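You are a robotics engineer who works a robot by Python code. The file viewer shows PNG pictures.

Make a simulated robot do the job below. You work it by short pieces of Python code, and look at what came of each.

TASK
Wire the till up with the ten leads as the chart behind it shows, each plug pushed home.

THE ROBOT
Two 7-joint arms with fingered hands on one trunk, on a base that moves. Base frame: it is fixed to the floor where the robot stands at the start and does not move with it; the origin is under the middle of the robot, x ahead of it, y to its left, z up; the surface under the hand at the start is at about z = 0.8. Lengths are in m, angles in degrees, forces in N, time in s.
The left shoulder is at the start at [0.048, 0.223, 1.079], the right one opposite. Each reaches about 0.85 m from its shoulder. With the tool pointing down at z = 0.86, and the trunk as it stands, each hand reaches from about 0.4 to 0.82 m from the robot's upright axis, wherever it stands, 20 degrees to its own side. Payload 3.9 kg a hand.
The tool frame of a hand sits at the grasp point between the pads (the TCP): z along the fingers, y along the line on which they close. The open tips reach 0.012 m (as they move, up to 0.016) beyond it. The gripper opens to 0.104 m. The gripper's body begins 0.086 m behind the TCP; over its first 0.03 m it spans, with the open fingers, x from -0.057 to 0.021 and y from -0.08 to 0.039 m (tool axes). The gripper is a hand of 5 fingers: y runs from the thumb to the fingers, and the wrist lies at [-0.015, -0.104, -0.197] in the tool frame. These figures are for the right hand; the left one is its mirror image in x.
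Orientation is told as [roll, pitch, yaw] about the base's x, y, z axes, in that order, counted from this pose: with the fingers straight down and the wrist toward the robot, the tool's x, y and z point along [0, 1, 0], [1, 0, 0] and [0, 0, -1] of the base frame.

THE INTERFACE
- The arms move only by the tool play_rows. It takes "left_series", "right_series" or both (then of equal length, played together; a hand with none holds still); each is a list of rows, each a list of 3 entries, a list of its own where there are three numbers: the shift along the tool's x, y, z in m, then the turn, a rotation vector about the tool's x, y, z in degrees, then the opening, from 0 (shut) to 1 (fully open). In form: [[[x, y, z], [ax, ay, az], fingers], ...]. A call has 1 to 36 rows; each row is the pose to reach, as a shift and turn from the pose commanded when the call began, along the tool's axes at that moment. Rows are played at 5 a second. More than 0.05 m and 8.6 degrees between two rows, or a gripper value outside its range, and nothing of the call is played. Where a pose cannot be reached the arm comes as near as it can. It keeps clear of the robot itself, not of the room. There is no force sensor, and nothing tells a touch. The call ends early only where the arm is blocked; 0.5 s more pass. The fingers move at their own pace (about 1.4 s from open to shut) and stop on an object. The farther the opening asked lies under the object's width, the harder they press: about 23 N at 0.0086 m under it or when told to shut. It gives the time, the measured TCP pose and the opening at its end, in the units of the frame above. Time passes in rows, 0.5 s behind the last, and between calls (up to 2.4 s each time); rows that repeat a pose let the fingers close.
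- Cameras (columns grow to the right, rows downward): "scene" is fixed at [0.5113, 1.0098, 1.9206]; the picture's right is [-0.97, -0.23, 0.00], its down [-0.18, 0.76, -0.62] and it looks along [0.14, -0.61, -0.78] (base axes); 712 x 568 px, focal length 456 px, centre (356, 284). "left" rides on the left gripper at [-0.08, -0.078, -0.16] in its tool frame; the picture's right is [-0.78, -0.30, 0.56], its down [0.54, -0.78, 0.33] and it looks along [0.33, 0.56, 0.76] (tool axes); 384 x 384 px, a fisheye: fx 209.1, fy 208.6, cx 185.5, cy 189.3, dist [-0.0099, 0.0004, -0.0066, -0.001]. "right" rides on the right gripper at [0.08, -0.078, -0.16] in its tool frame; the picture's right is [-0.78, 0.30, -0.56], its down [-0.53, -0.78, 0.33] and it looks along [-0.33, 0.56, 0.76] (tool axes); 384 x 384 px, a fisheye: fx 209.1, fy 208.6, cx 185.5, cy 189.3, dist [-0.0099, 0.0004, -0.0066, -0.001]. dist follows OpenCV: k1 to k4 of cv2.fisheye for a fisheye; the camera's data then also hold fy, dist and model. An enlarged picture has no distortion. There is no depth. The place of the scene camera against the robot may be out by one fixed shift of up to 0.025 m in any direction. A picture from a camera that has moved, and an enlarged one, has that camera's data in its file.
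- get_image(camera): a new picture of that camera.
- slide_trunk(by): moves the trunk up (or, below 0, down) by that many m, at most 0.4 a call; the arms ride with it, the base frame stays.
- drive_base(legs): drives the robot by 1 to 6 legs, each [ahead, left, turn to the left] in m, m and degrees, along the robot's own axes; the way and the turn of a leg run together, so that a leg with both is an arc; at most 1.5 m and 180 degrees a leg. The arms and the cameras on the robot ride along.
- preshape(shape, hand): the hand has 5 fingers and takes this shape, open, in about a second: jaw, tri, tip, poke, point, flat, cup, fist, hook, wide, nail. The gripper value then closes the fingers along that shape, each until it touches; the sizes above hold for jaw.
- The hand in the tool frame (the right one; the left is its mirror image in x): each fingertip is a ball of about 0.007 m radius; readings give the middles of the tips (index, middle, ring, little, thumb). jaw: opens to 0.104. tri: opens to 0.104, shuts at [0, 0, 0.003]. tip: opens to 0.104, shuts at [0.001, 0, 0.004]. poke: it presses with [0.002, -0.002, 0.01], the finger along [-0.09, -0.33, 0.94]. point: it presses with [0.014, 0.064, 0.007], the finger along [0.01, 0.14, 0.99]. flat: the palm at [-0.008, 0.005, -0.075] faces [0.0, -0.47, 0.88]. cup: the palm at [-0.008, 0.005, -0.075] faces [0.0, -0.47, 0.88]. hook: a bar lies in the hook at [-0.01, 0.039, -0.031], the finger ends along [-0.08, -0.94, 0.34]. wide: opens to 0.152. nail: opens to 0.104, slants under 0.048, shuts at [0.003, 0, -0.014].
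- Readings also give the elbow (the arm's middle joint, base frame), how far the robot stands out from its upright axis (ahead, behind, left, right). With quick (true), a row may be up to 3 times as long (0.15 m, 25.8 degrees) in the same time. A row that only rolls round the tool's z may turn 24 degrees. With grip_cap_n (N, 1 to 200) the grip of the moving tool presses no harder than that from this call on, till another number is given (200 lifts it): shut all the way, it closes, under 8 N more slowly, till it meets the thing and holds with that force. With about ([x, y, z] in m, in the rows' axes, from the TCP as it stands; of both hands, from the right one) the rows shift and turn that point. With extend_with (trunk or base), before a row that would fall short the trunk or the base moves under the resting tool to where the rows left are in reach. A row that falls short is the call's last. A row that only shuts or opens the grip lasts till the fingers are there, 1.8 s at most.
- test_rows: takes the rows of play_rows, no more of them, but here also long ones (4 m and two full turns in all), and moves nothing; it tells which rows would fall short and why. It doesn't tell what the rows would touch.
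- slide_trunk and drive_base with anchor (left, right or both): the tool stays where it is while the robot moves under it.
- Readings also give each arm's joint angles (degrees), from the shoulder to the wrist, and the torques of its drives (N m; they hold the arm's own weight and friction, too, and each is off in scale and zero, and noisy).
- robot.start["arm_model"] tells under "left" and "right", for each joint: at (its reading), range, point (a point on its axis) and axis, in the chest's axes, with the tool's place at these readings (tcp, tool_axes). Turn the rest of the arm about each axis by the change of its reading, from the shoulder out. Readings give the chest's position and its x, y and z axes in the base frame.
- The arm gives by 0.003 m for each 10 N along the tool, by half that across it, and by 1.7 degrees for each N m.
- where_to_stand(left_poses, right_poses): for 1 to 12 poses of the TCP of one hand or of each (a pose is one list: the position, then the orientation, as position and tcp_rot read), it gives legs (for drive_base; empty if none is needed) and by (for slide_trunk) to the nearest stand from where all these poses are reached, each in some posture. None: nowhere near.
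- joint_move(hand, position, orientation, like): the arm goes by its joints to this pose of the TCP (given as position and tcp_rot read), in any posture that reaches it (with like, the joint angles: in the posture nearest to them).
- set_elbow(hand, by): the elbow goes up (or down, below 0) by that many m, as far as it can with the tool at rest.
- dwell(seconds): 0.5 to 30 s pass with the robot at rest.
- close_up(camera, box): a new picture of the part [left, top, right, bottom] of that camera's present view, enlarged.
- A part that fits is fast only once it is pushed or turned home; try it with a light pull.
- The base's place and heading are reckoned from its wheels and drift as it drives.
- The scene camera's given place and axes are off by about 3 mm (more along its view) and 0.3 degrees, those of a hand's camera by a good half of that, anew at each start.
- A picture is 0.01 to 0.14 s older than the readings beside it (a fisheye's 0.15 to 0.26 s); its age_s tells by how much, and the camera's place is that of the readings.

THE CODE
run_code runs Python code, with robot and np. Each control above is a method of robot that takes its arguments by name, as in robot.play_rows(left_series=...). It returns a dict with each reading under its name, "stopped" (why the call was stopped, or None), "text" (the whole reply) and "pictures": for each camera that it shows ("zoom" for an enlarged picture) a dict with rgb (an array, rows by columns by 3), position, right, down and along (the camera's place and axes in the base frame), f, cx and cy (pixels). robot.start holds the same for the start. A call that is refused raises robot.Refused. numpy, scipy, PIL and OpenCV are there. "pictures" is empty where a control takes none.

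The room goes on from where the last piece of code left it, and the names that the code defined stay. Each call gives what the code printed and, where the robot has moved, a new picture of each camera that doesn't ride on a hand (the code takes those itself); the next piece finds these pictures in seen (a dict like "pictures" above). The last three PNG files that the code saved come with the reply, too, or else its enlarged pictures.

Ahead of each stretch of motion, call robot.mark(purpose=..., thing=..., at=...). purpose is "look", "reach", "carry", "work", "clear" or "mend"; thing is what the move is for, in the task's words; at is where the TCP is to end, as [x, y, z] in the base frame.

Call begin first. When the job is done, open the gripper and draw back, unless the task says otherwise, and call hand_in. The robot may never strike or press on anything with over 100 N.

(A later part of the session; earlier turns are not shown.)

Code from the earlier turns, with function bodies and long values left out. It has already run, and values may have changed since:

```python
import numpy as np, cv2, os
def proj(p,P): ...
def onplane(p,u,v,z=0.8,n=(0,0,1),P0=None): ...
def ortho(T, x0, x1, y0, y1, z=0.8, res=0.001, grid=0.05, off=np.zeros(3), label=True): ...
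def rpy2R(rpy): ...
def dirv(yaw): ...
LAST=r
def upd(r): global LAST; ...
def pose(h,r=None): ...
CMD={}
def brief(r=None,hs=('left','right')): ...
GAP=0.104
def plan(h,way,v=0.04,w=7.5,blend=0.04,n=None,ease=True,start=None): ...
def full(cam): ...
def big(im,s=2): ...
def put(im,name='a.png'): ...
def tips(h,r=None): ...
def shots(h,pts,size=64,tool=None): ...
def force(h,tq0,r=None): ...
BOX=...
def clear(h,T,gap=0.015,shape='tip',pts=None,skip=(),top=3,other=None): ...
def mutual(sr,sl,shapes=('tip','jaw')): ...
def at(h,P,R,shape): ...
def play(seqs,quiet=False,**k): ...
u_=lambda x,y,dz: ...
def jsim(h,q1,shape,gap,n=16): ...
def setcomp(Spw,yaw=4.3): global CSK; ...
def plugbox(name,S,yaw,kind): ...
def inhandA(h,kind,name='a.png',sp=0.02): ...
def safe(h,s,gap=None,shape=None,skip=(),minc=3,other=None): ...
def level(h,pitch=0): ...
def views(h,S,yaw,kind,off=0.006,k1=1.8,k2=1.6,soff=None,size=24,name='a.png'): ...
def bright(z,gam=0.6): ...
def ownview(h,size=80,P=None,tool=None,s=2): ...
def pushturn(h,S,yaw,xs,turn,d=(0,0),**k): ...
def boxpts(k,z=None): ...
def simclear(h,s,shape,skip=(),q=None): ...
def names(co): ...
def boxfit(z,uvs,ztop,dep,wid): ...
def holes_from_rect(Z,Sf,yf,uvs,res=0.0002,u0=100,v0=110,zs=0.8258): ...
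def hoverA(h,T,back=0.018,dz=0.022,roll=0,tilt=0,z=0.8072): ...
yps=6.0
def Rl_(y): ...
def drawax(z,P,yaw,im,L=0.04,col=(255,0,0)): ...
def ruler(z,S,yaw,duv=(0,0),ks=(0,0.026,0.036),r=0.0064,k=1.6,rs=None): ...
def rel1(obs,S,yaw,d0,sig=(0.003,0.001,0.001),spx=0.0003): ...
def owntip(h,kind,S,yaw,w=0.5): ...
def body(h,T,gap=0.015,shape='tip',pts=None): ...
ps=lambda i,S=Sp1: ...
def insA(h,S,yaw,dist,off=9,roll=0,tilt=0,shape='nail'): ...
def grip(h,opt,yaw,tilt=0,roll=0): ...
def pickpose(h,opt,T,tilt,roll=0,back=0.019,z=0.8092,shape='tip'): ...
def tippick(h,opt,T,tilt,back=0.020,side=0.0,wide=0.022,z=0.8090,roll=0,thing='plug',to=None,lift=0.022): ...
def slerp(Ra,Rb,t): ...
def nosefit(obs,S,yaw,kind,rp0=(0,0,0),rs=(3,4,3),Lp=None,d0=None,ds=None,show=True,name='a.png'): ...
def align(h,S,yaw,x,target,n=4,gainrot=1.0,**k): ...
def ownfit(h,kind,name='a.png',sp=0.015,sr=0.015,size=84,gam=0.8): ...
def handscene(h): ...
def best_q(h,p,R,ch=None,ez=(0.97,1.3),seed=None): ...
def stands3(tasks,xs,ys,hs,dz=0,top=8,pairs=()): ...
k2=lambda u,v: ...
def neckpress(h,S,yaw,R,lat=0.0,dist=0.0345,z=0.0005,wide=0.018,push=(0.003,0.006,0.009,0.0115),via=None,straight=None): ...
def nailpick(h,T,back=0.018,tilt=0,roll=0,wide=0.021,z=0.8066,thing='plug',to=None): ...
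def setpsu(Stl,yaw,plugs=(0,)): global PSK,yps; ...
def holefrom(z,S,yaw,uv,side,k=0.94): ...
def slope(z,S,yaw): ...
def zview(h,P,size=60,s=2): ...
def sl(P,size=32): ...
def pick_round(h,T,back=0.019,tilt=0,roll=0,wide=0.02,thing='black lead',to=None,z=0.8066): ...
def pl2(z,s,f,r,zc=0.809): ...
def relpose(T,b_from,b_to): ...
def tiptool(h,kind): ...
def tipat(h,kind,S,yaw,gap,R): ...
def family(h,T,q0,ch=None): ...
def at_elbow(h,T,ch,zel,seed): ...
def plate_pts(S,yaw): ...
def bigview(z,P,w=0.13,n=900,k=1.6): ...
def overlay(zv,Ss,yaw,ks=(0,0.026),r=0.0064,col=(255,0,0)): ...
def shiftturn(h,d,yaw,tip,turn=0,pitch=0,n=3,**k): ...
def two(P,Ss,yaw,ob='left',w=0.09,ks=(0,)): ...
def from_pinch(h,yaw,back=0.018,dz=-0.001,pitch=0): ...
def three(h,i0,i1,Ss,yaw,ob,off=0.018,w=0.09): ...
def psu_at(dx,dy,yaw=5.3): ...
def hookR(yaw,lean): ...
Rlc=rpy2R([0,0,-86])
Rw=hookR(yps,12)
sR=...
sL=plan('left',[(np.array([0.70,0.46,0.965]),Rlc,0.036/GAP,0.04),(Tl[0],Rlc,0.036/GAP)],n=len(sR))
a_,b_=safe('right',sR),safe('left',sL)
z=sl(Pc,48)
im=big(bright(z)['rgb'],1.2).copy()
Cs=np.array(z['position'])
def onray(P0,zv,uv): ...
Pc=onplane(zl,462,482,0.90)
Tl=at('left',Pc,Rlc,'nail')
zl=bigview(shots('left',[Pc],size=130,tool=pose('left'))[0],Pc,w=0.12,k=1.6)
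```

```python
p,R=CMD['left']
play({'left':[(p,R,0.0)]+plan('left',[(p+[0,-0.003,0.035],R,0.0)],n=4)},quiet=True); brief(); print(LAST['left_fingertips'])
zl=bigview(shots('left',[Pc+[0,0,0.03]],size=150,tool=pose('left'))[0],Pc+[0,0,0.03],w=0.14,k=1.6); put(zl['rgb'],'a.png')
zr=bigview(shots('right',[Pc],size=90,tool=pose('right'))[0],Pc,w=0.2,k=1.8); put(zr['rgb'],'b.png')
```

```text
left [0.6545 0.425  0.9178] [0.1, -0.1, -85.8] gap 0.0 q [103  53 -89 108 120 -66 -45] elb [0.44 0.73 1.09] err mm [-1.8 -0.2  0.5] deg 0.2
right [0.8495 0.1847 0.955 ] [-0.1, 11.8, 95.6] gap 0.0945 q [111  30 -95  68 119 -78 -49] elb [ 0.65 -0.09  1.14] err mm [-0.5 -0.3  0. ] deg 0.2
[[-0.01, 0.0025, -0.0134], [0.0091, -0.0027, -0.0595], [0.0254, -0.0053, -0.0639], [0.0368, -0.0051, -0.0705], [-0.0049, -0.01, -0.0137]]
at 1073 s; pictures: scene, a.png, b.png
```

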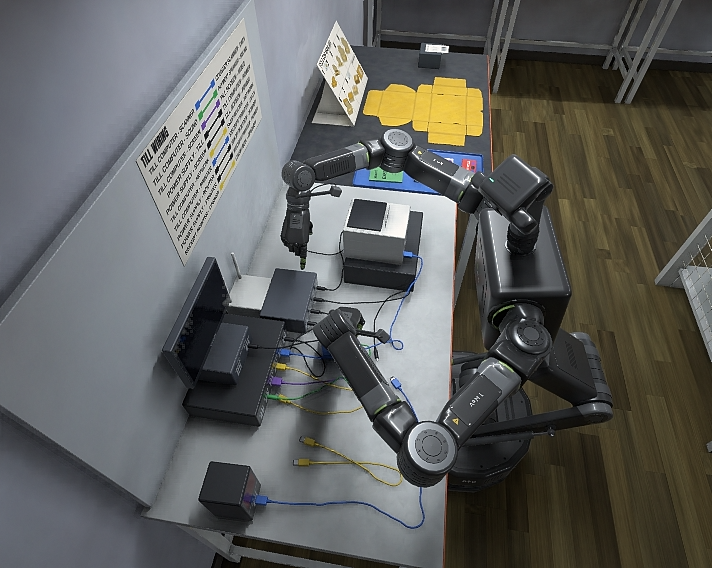

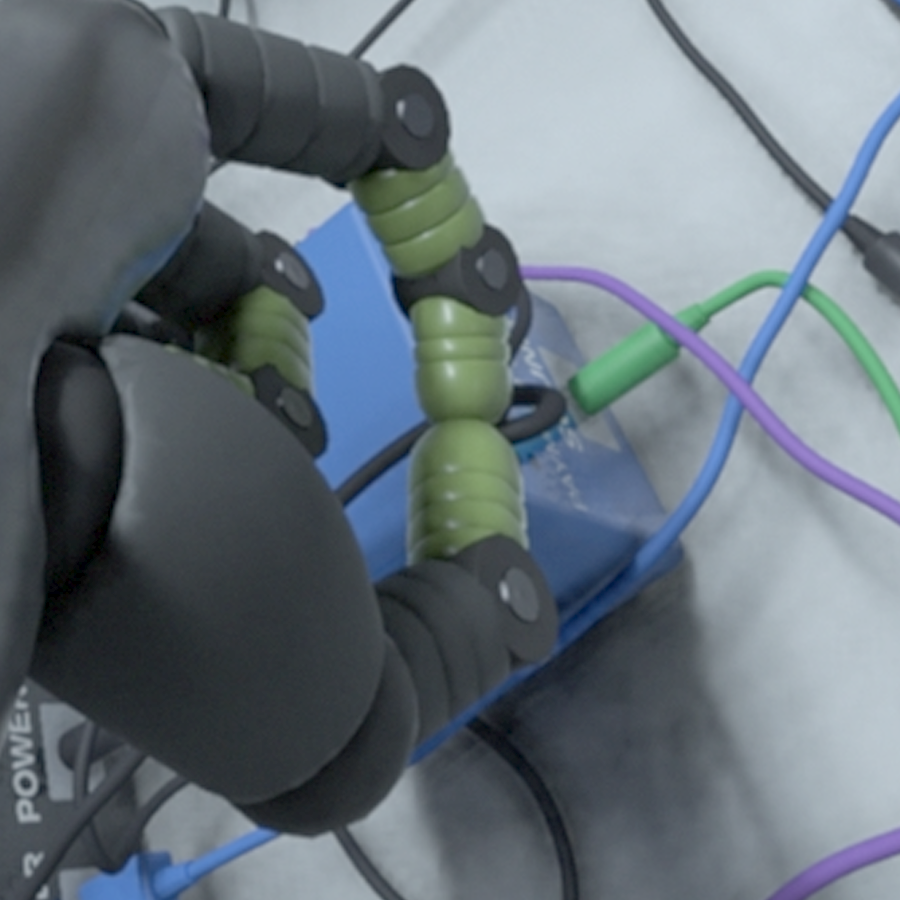

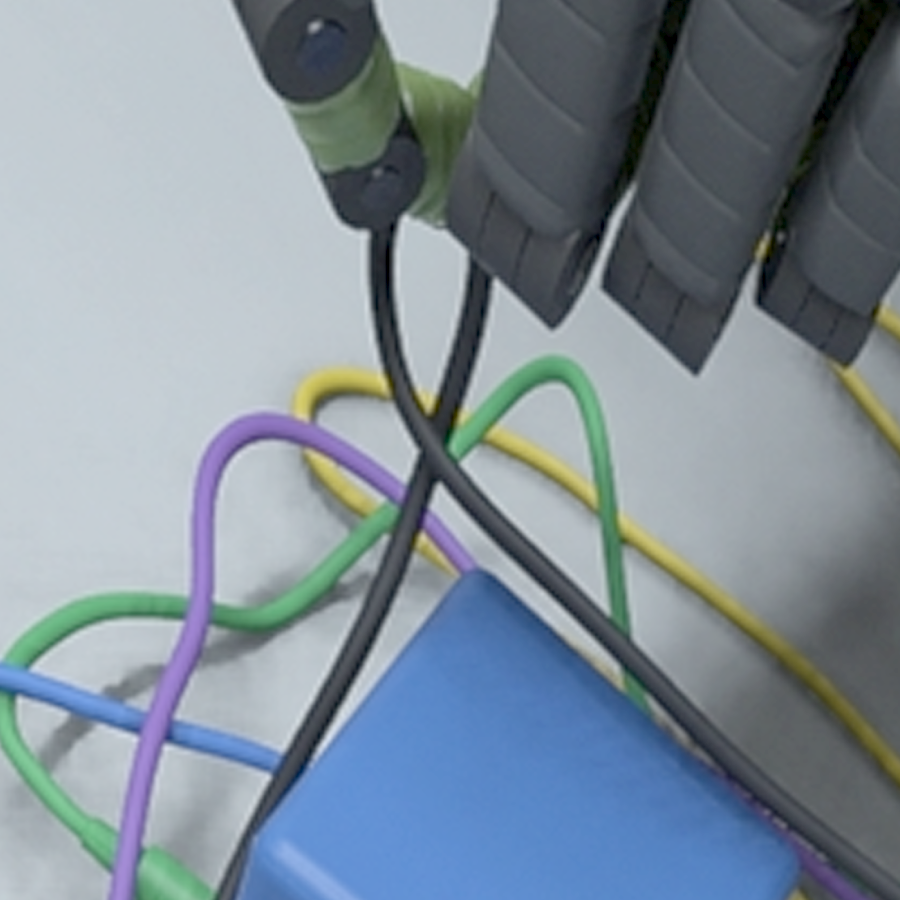

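```python
p,R=CMD['left']
s=plan('left',[(np.array([0.662,0.405,0.975]),R,0,0.02),(np.array([0.715,0.36,0.99]),R,0)],v=0.03)
mutual([CMD['right']+(1.0,)]*len(s),s,('nail','nail'))
play({'left':s},quiet=True); brief()
Pq=np.array([0.72,0.35,0.9])
zr=bigview(shots('right',[Pq],size=150,tool=pose('right'))[0],Pq,w=0.28,k=1.8); put(zr['rgb'],'b.png')
z=sl(Pq,90); put(big(bright(z)['rgb'],1.2),'a.png')
```

```text
mutual (107.3, 'other little', 'index')
left [0.7131 0.3586 0.9909] [0.0, 0.0, -85.8] gap 0.0 q [110  36 -87  92 123 -71 -40] elb [0.5  0.67 1.13] err mm [-1.9 -1.4  0.9] deg 0.2
right [0.8495 0.1844 0.9548] [-0.1, 11.8, 95.6] gap 0.0958 q [110  30 -95  68 118 -78 -49] elb [ 0.65 -0.08  1.14] err mm [-0.5 -0.6 -0.2] deg 0.2
at 1078 s; pictures: scene, b.png, a.png
```

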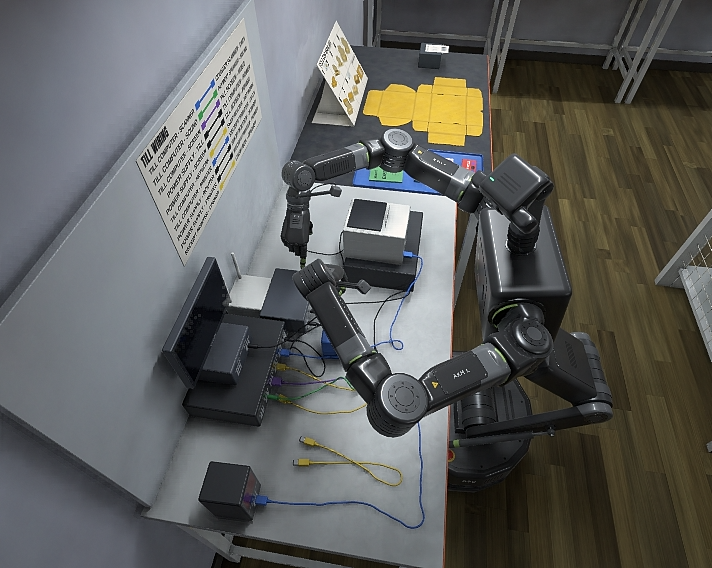

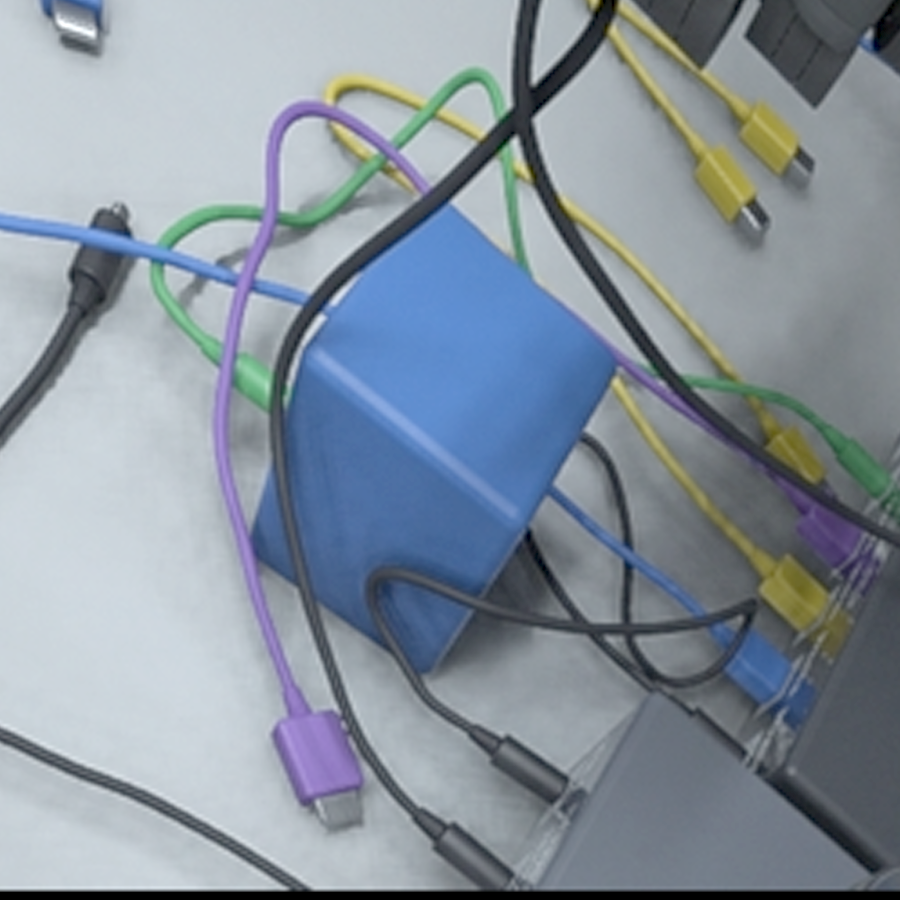

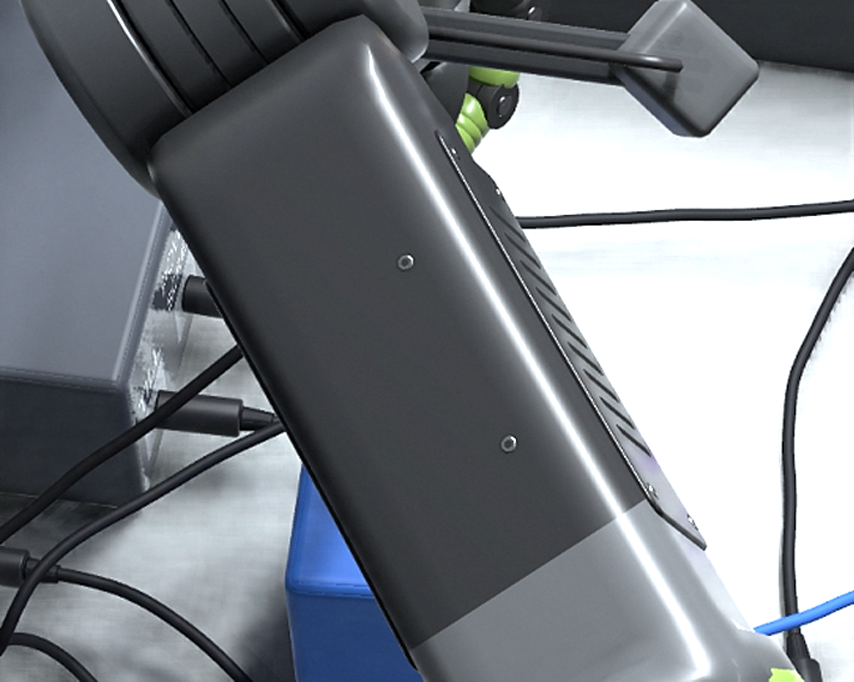

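```python
robot.mark(purpose='clear',thing="screen's power cable",at=[0.66,0.50,1.02])
s=plan('left',[(np.array([0.735,0.325,0.965]),R,0)],v=0.03); s+=[(s[-1][0],R,0.03/GAP)]
s+=plan('left',[(np.array([0.733,0.328,1.015]),R,0.05/GAP,0.02),(np.array([0.66,0.50,1.02]),R,0.02/GAP)],start=s[-1])
mutual([CMD['right']+(1.0,)]*len(s),s,('nail','nail'))
if safe('left',s): play({'left':s},quiet=True,grip_cap_n=200)
brief()
zr=bigview(shots('right',[Pq],size=150,tool=pose('right'))[0],Pq,w=0.28,k=1.8); put(zr['rgb'],'b.png')
z=sl([0.76,0.36,0.88],90); put(big(bright(z)['rgb'],1.2),'a.png')
```

```text
mutual (61.1, 'other little', 'index')
left 13 rows; clear (79.5, 'speaker', 'thumb', 4) q [111.  57. -83.  96. 129. -84. -51.] OK
left [0.6586 0.5008 1.0205] [0.1, -0.1, -85.8] gap 0.0206 q [113  57 -84  97 130 -84 -51] elb [0.41 0.74 1.12] err mm [-1.4  0.8  0.5] deg 0.2
right [0.8496 0.185  0.9552] [-0.1, 11.8, 95.5] gap 0.0958 q [111  30 -95  68 119 -79 -49] elb [ 0.65 -0.08  1.14] err mm [-0.4  0.   0.2] deg 0.3
at 1084 s; pictures: scene, b.png, a.png
```

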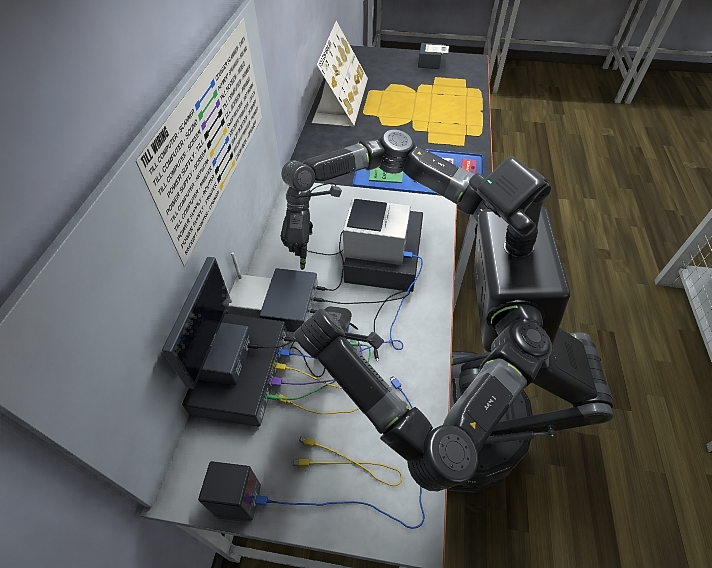

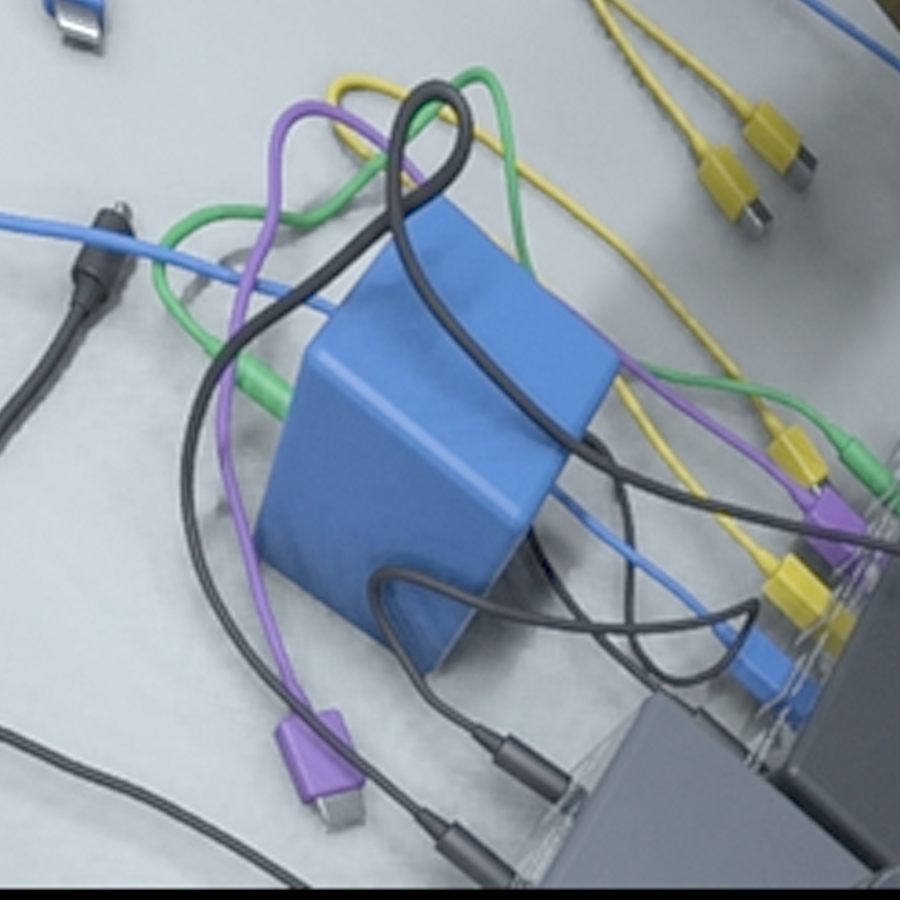

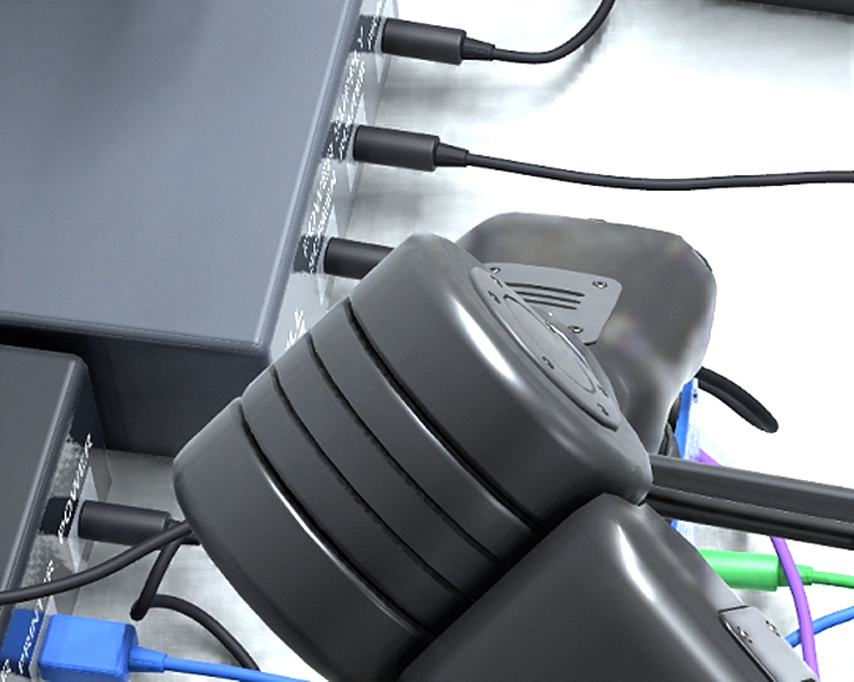

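```python
h='right'; Rk=hookR(yps,20); it=np.array(LAST['right_fingertips'][0])
Pk=np.array([0.842,0.384,0.855]); Tk=(Pk-Rk@it,Rk)
robot.mark(purpose='reach',thing='power supply, to draw it back to its place',at=[float(x) for x in Tk[0]])
s=plan(h,[(Tk[0]+[0,-0.02,0.06],Rk,1.0,0.03),(Tk[0]+[0,0,0.032],Rk,1.0)])
mutual(s,[CMD['left']+(0.2,)]*len(s),('tip','nail'))
if safe(h,s,shape='tip',gap=0.095): play({h:s},quiet=True)
brief()
zr=bigview(shots(h,[Pk],size=130,tool=pose(h))[0],Pk,w=0.12,k=2.2); im=zr['rgb'].copy()
for P_ in ([0.809,0.368,0.871],[0.9358,0.3766,0.871],[0.858,0.383,0.87],Pk,[0.842,0.384,0.871]): cv2.circle(im,tuple(int(x) for x in proj(zr,np.array(P_))),3,(255,0,0),-1)
put(im,'a.png')
z=sl(Pk,48); im=big(bright(z)['rgb'],1.2).copy()
for P_ in ([0.809,0.368,0.871],[0.858,0.383,0.87],Pk,tips(h)[0]): cv2.circle(im,tuple(int(x) for x in proj(z,np.array(P_))*1.2),3,(255,0,0),-1)
put(im,'b.png')
```

```text
mutual (152.9, 'other palm', 'cam')
right 7 rows; clear (11.0, 'psu', 'index', 6) q [108.   1. -99.  44. 115. -78. -45.] OK
left [0.6586 0.5008 1.0207] [0.1, -0.1, -85.8] gap 0.0194 q [112  57 -84  97 129 -84 -51] elb [0.41 0.74 1.13] err mm [-1.4  0.8  0.7] deg 0.2
right [0.8493 0.3349 0.91  ] [0.0, 19.8, 95.5] gap 0.0958 q [106   1 -98  44 114 -78 -45] elb [0.66 0.08 1.12] err mm [1.7 1.6 1. ] deg 0.2
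at 1089 s; pictures: scene, a.png, b.png
```

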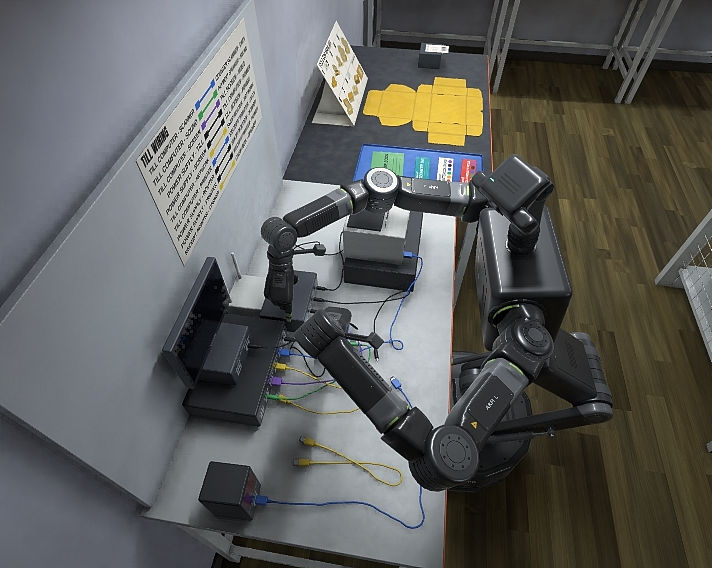

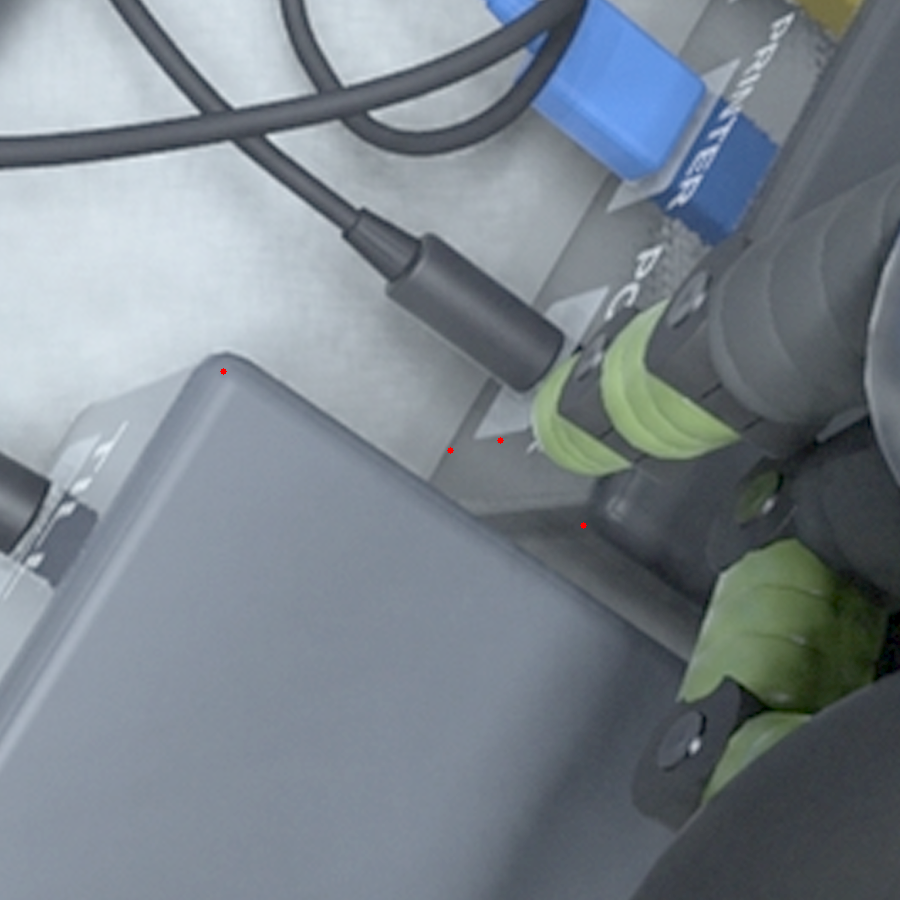

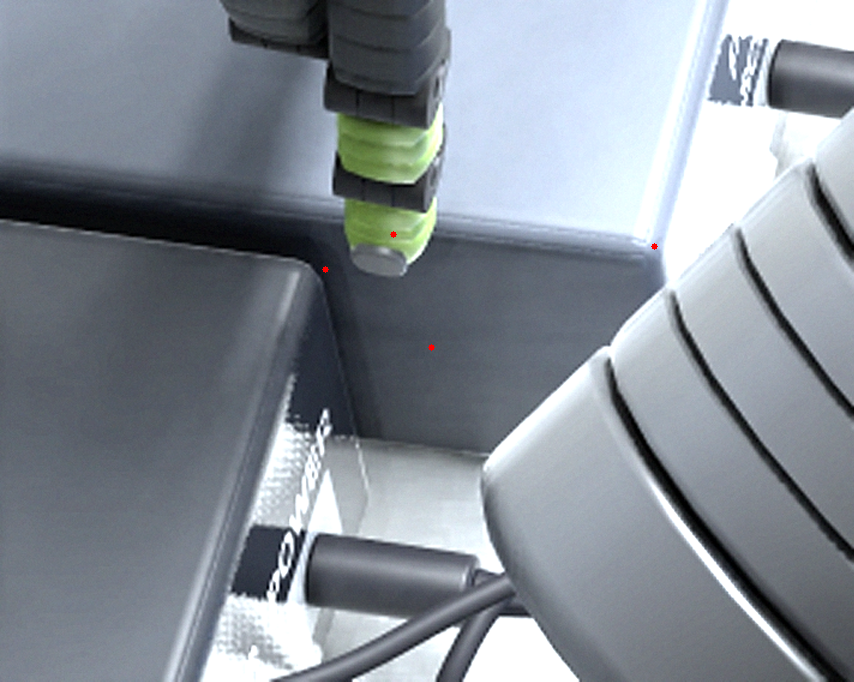

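```python
upd(robot.set_elbow(hand='right',by=0.035))
robot.mark(purpose='work',thing='power supply, back to its place',at=[0.885,0.15,0.877])
def psu_pose(name='a.png',P=None):
    P=np.array([0.88,0.26,0.871]) if P is None else P
    z=sl(P,130); im=ortho([z],0.78,1.0,0.0,0.42,z=0.871,res=0.0005,grid=0.02); put(np.clip(im*1.5,0,255),name); return z
dl=-dirv(yps+90); P1=Pk+[0.002,-0.002,0]
tq0=np.array(LAST[h+'_joint torques'])
s=plan(h,[(P1-Rk@it,Rk,1.0,0.003),(P1+dl*0.028-Rk@it,Rk,1.0)],v=0.012)
play({h:s},quiet=True); brief(); print(force(h,tq0),tips(h)[0],LAST['right_fingertips'][0])
z=psu_pose()
```

```text
left [0.6584 0.5013 1.0207] [0.1, -0.1, -85.8] gap 0.0194 q [113  56 -84  97 130 -84 -51] elb [0.41 0.74 1.13] err mm [-1.6  1.3  0.7] deg 0.2
right [0.8494 0.31   0.8792] [0.2, 19.3, 96.0] gap 0.0982 q [ 111    4 -116   50  130  -68  -49] elb [0.66 0.05 1.14] err mm [-3.   6.5  2.2] deg 0.8
[  2.9 -10.9   0.2] [0.8422 0.3726 0.8583] [0.0006, 0.0664, -0.0011]
at 1095 s; pictures: scene, a.png
```

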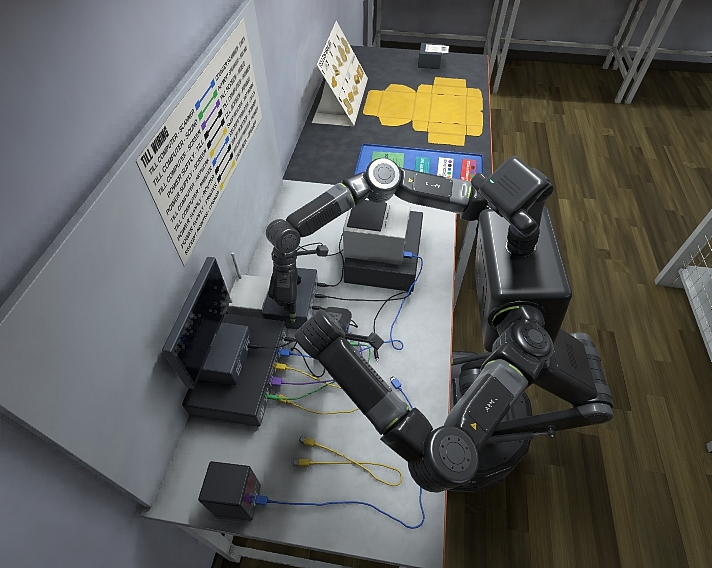

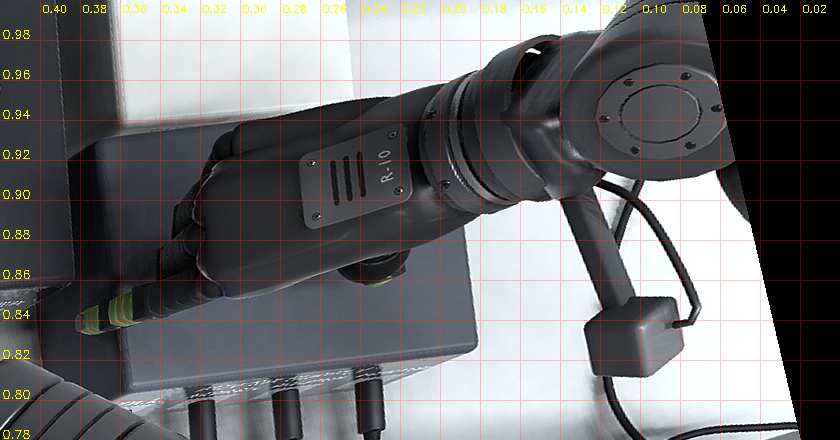

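```python
p,R=CMD[h]; e1=dirv(7.5)
p1=p+dl*0.008; p2=p1-dl*0.021; p3=p2+e1*0.033; p4=p3+dl*0.06
s=plan(h,[(p1,R,1.0)],n=2)+plan(h,[(p2,R,1.0,0.003),(p3,R,1.0,0.003),(p4,R,1.0)],v=0.014,start=(p1,R,1.0))
print(np.round([x[0]+R@it for x in s],3))
```

```text
[[0.847 0.349 0.855]
 [0.848 0.346 0.855]
 [0.847 0.351 0.855]
 [0.846 0.361 0.855]
 [0.853 0.368 0.855]
 [0.866 0.37  0.855]
 [0.878 0.37  0.855]
 [0.88  0.358 0.855]
 [0.881 0.346 0.855]
 [0.882 0.333 0.855]
 [0.883 0.322 0.855]
 [0.884 0.315 0.855]
 [0.884 0.312 0.855]]
at 1095 s; pictures: none, as the robot has not moved
```

```python
p2=p1-dl*0.0165; p3=p2+e1*0.031; p4=p3+dl*0.062
s=plan(h,[(p1,R,1.0)],n=2)+plan(h,[(p2,R,1.0,0.002),(p3,R,1.0,0.002),(p4,R,1.0)],v=0.014,start=(p1,R,1.0))
play({h:s},quiet=True); brief(); print(force(h,tq0),tips(h)[0],LAST['right_fingertips'][0])
z=psu_pose()
```

```text
left [0.6587 0.5013 1.0205] [0.1, -0.1, -85.8] gap 0.0194 q [113  56 -84  97 130 -84 -50] elb [0.41 0.74 1.13] err mm [-1.3  1.3  0.5] deg 0.2
right [0.8876 0.2628 0.8796] [0.1, 19.0, 95.9] gap 0.0982 q [ 108    8 -112   43  127  -74  -57] elb [0.67 0.04 1.13] err mm [-0.7  8.5  2.6] deg 1.0
[  0.5 -13.4  -0.9] [0.882  0.3173 0.8586] [0.0, 0.0586, 0.002]
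at 1099 s; pictures: scene, a.png
```

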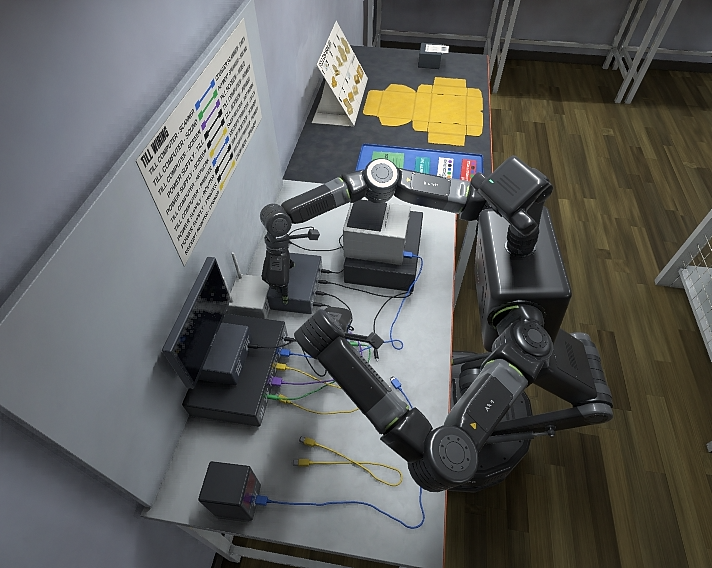

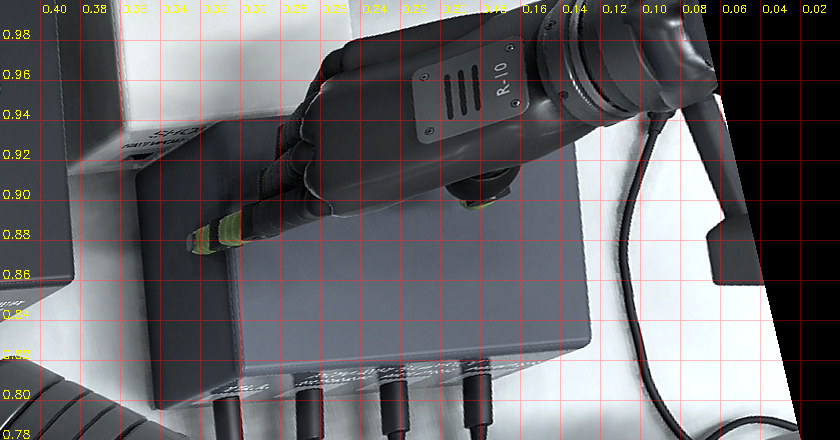

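```python
p,R=CMD[h]
s=plan(h,[(p+[-0.002,-0.056,0],R,1.0)],v=0.014)
play({h:s},quiet=True); brief(); print(force(h,tq0),tips(h)[0],LAST['right_fingertips'][0])
z=psu_pose(P=np.array([0.88,0.2,0.871]))
z=sl([0.74,0.24,0.85],130); put(big(bright(z)['rgb'],1.3),'b.png')
```

```text
left [0.6585 0.5009 1.0203] [0.0, -0.1, -85.8] gap 0.0194 q [113  57 -84  97 130 -84 -51] elb [0.41 0.74 1.13] err mm [-1.5  0.9  0.3] deg 0.2
right [0.887  0.2052 0.8797] [-0.1, 19.1, 95.4] gap 0.0955 q [ 110   17 -113   53  127  -72  -57] elb [ 0.66 -0.02  1.14] err mm [0.7 6.9 2.7] deg 0.9
[ -2.1 -12.7  -0.9] [0.8824 0.2568 0.8587] [-0.0003, 0.0558, 0.0029]
at 1104 s; pictures: scene, a.png, b.png
```

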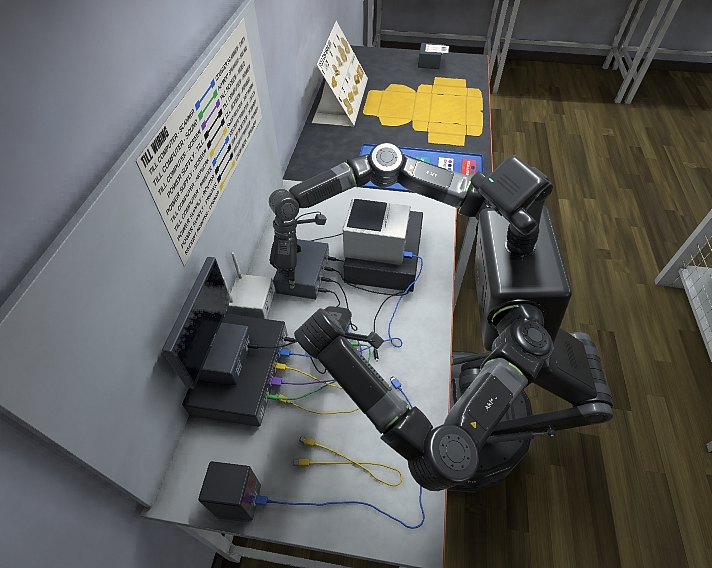

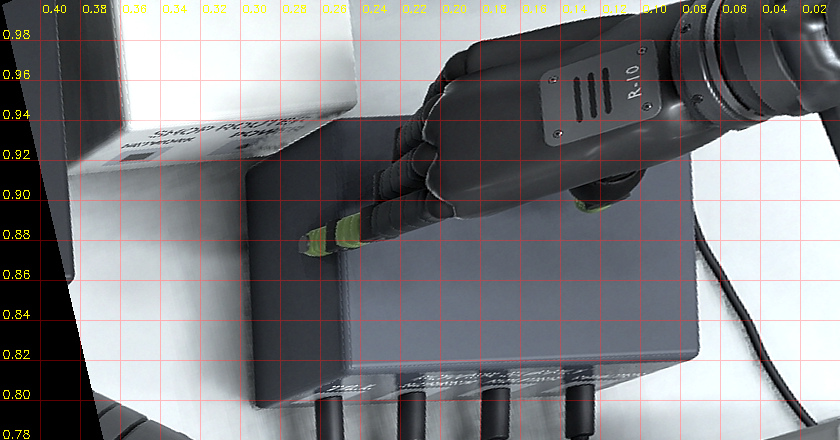

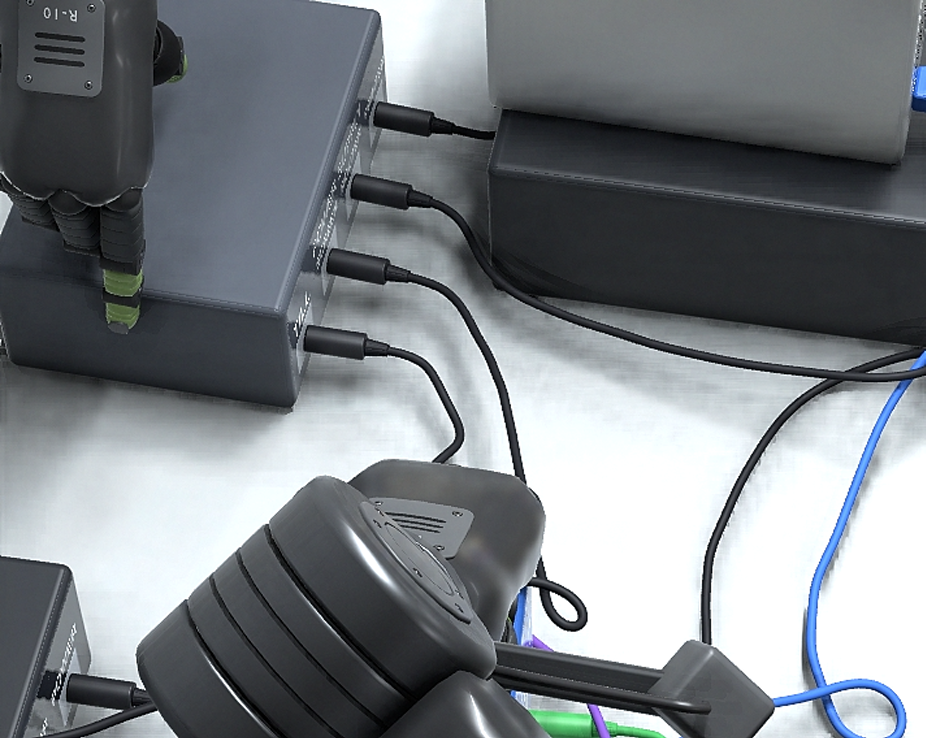

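```python
Pq=np.array([0.76,0.33,0.88])
zr=bigview(shots('right',[Pq],size=190,tool=pose('right'))[0],Pq,w=0.36,k=1.8); put(zr['rgb'],'b.png')
put(big(full('left')['rgb'],2.2),'a.png')
```

```text
at 1105 s; pictures: b.png, a.png
```

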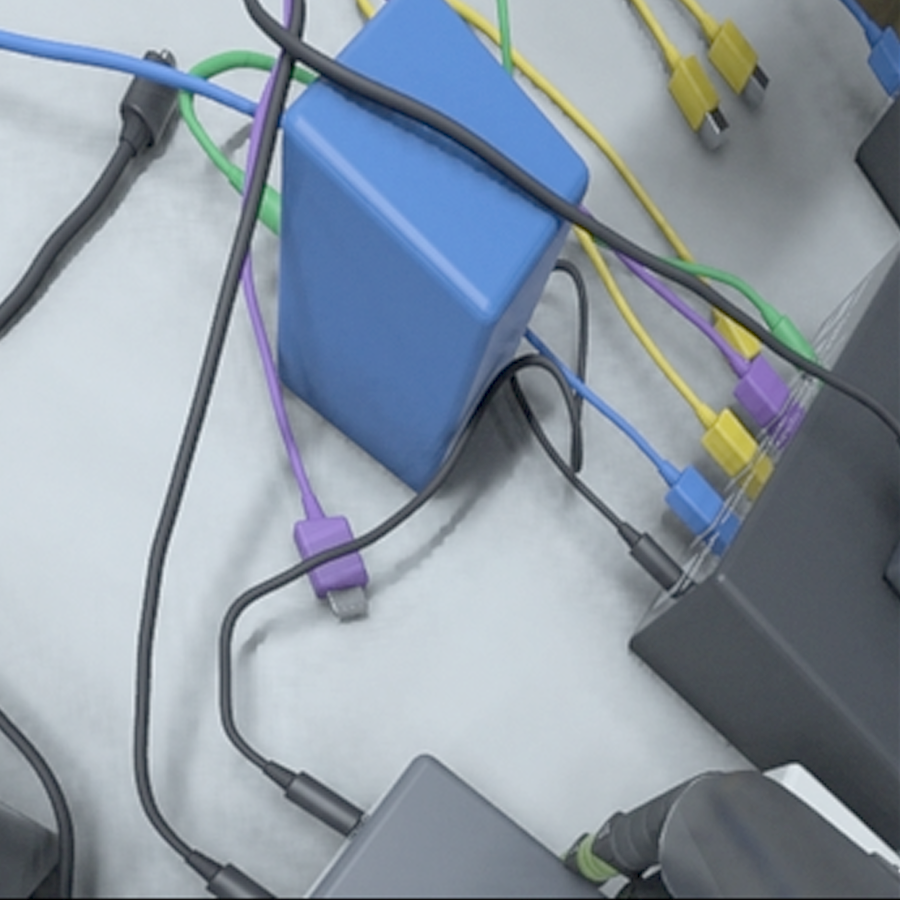

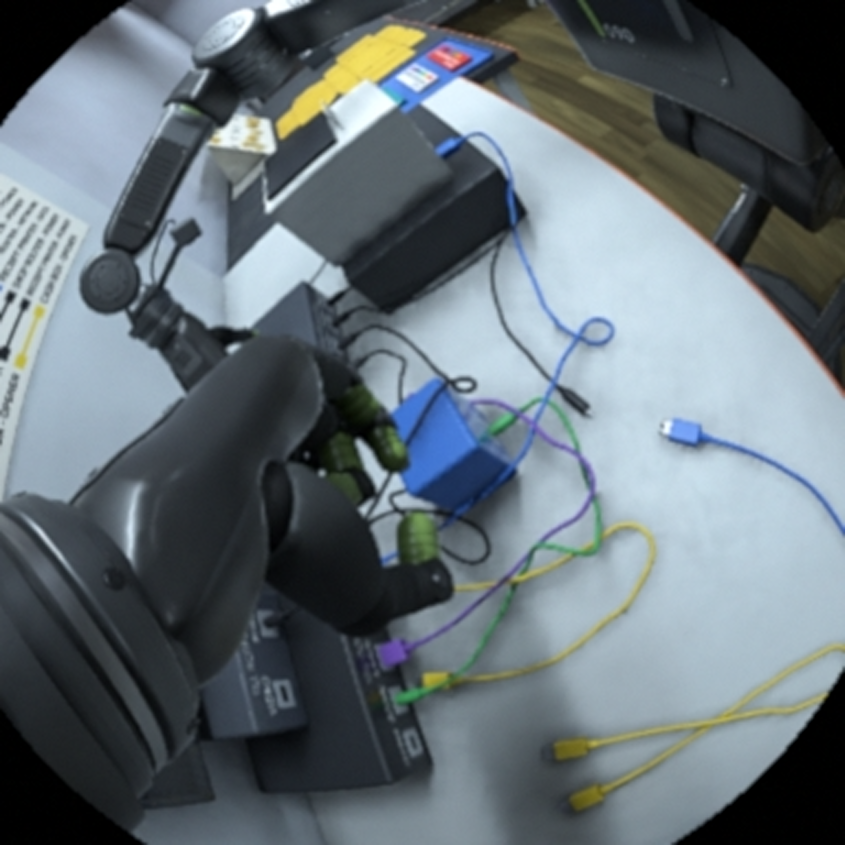

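```python
p,R=CMD[h]
s=plan(h,[(p+[-0.005,-0.047,0],R,1.0)],v=0.014)
play({h:s},quiet=True); brief(); print(force(h,tq0),tips(h)[0],LAST['right_fingertips'][0])
z=psu_pose(P=np.array([0.88,0.17,0.871]))
z=sl([0.72,0.24,0.85],150); put(big(bright(z)['rgb'],1.3),'b.png')
put(big(full('left')['rgb'],2.2),'c.png')
```

```text
left [0.66   0.4994 1.019 ] [0.0, -0.1, -85.8] gap 0.0194 q [113  57 -84  97 130 -84 -51] elb [0.41 0.74 1.13] err mm [ 0.  -0.6 -1. ] deg 0.2
right [0.8818 0.1559 0.8802] [-0.2, 19.3, 95.1] gap 0.094 q [ 112   25 -113   60  124  -71  -58] elb [ 0.65 -0.06  1.14] err mm [0.5 4.6 3.2] deg 0.9
[-4.9 -8.2 -1. ] [0.8772 0.1968 0.8598] [0.001, 0.0456, 0.0056]
at 1109 s; pictures: scene, a.png, b.png, c.png
```

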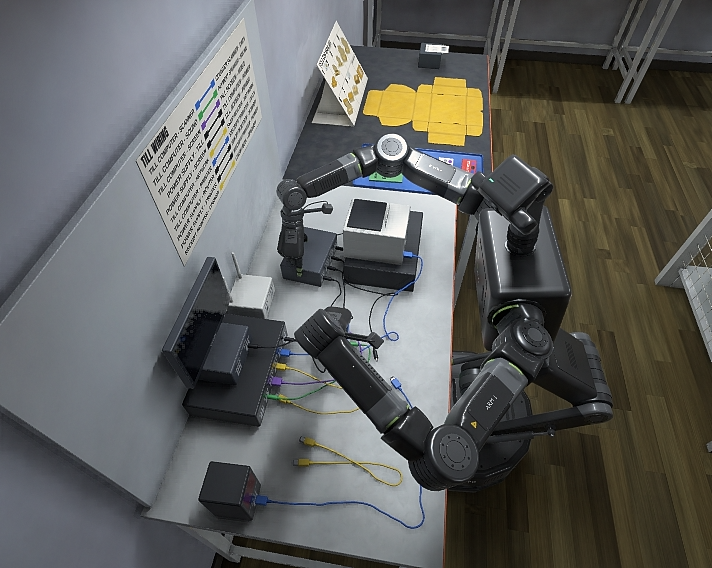

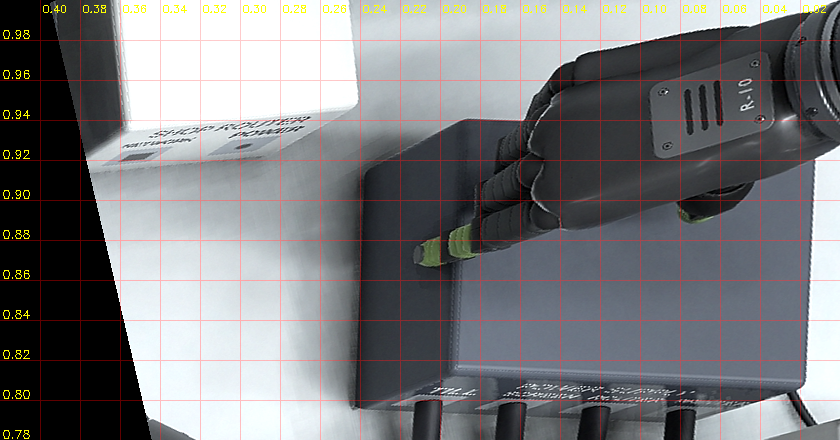

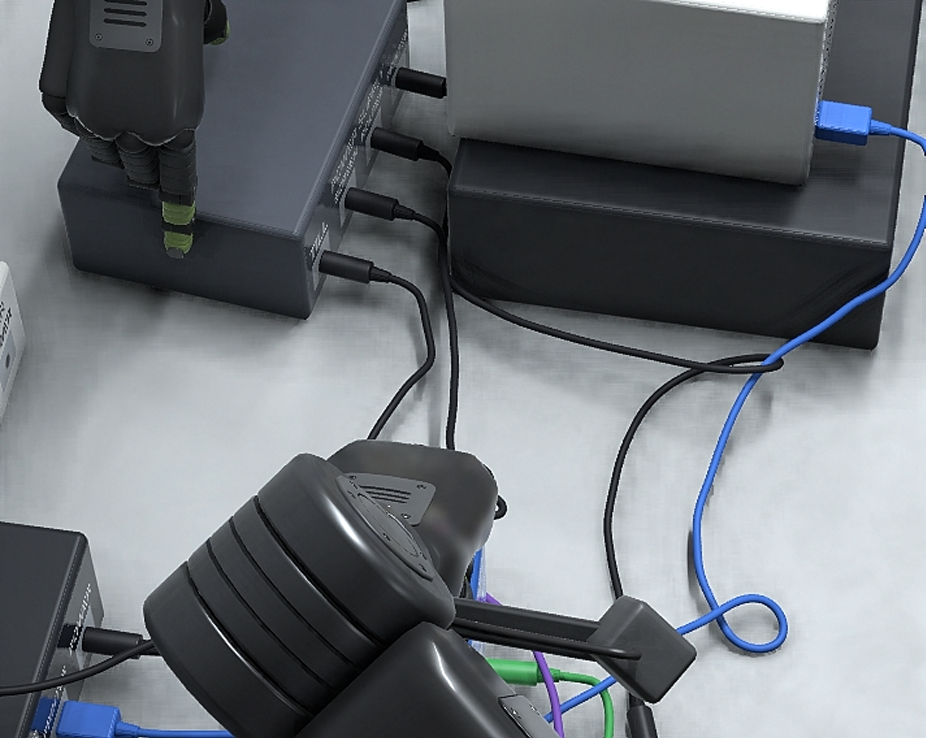

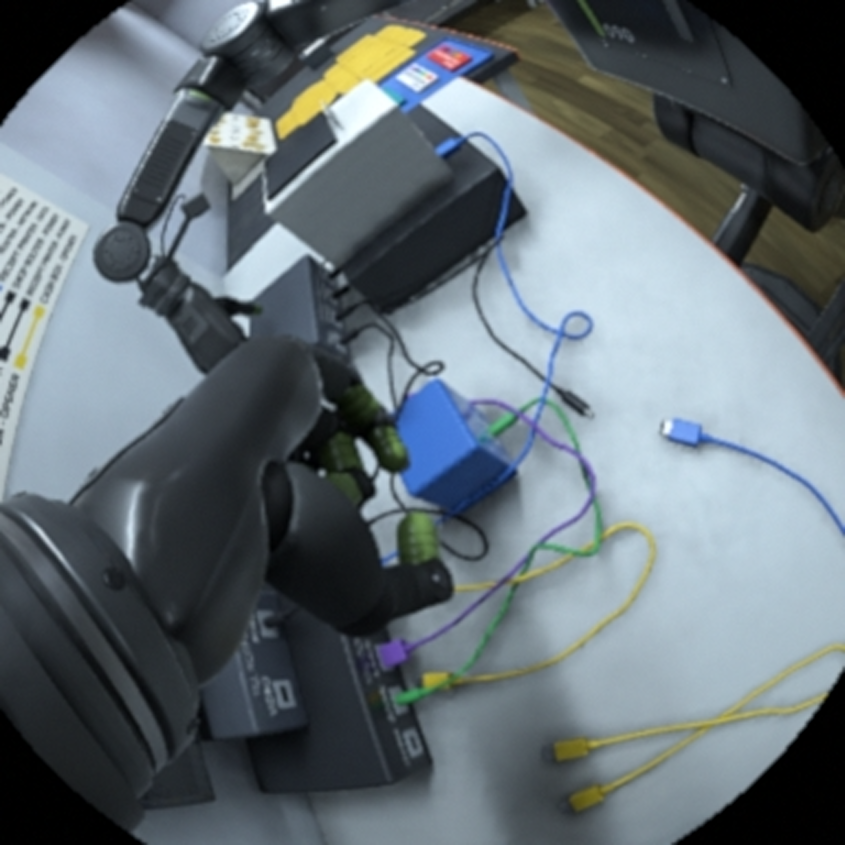

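```python
def set_psu2(fl,yaw):
    global PSK,yps
    yps=yaw; fl=np.array([fl[0],fl[1],0.8264]); PSK=[fl-dirv(yaw+90)*(0.0225+0.044*i) for i in range(4)]
    BOX['psu']=(tuple(fl[:2]),yaw,0.127,0.177,0.8,0.871)
    for i in range(4): plugbox('till' if i==0 else 'ps%d'%i,PSK[i],yaw,'black')
set_psu2((0.8145,0.193),-2.8)
BOX['router']=((0.936,0.3585),5.3,0.115,0.117,0.8,0.867)
for k in ('ant1','ant2'): BOX[k]=((BOX[k][0][0],BOX[k][0][1]-0.003),)+BOX[k][1:]
Pq=np.array([0.59,0.34,0.81])
zl=bigview(shots('left',[Pq],size=170,tool=pose('left'))[0],Pq,w=0.26,k=1.5); put(zl['rgb'],'a.png')
put(ortho([zl],0.48,0.70,0.18,0.50,z=0.809,res=0.0003,grid=0.02),'b.png')
z=sl([0.95,0.30,0.83],48); put(big(z['rgb'],1.2),'c.png')
```

```text
at 1113 s; pictures: a.png, b.png, c.png
```

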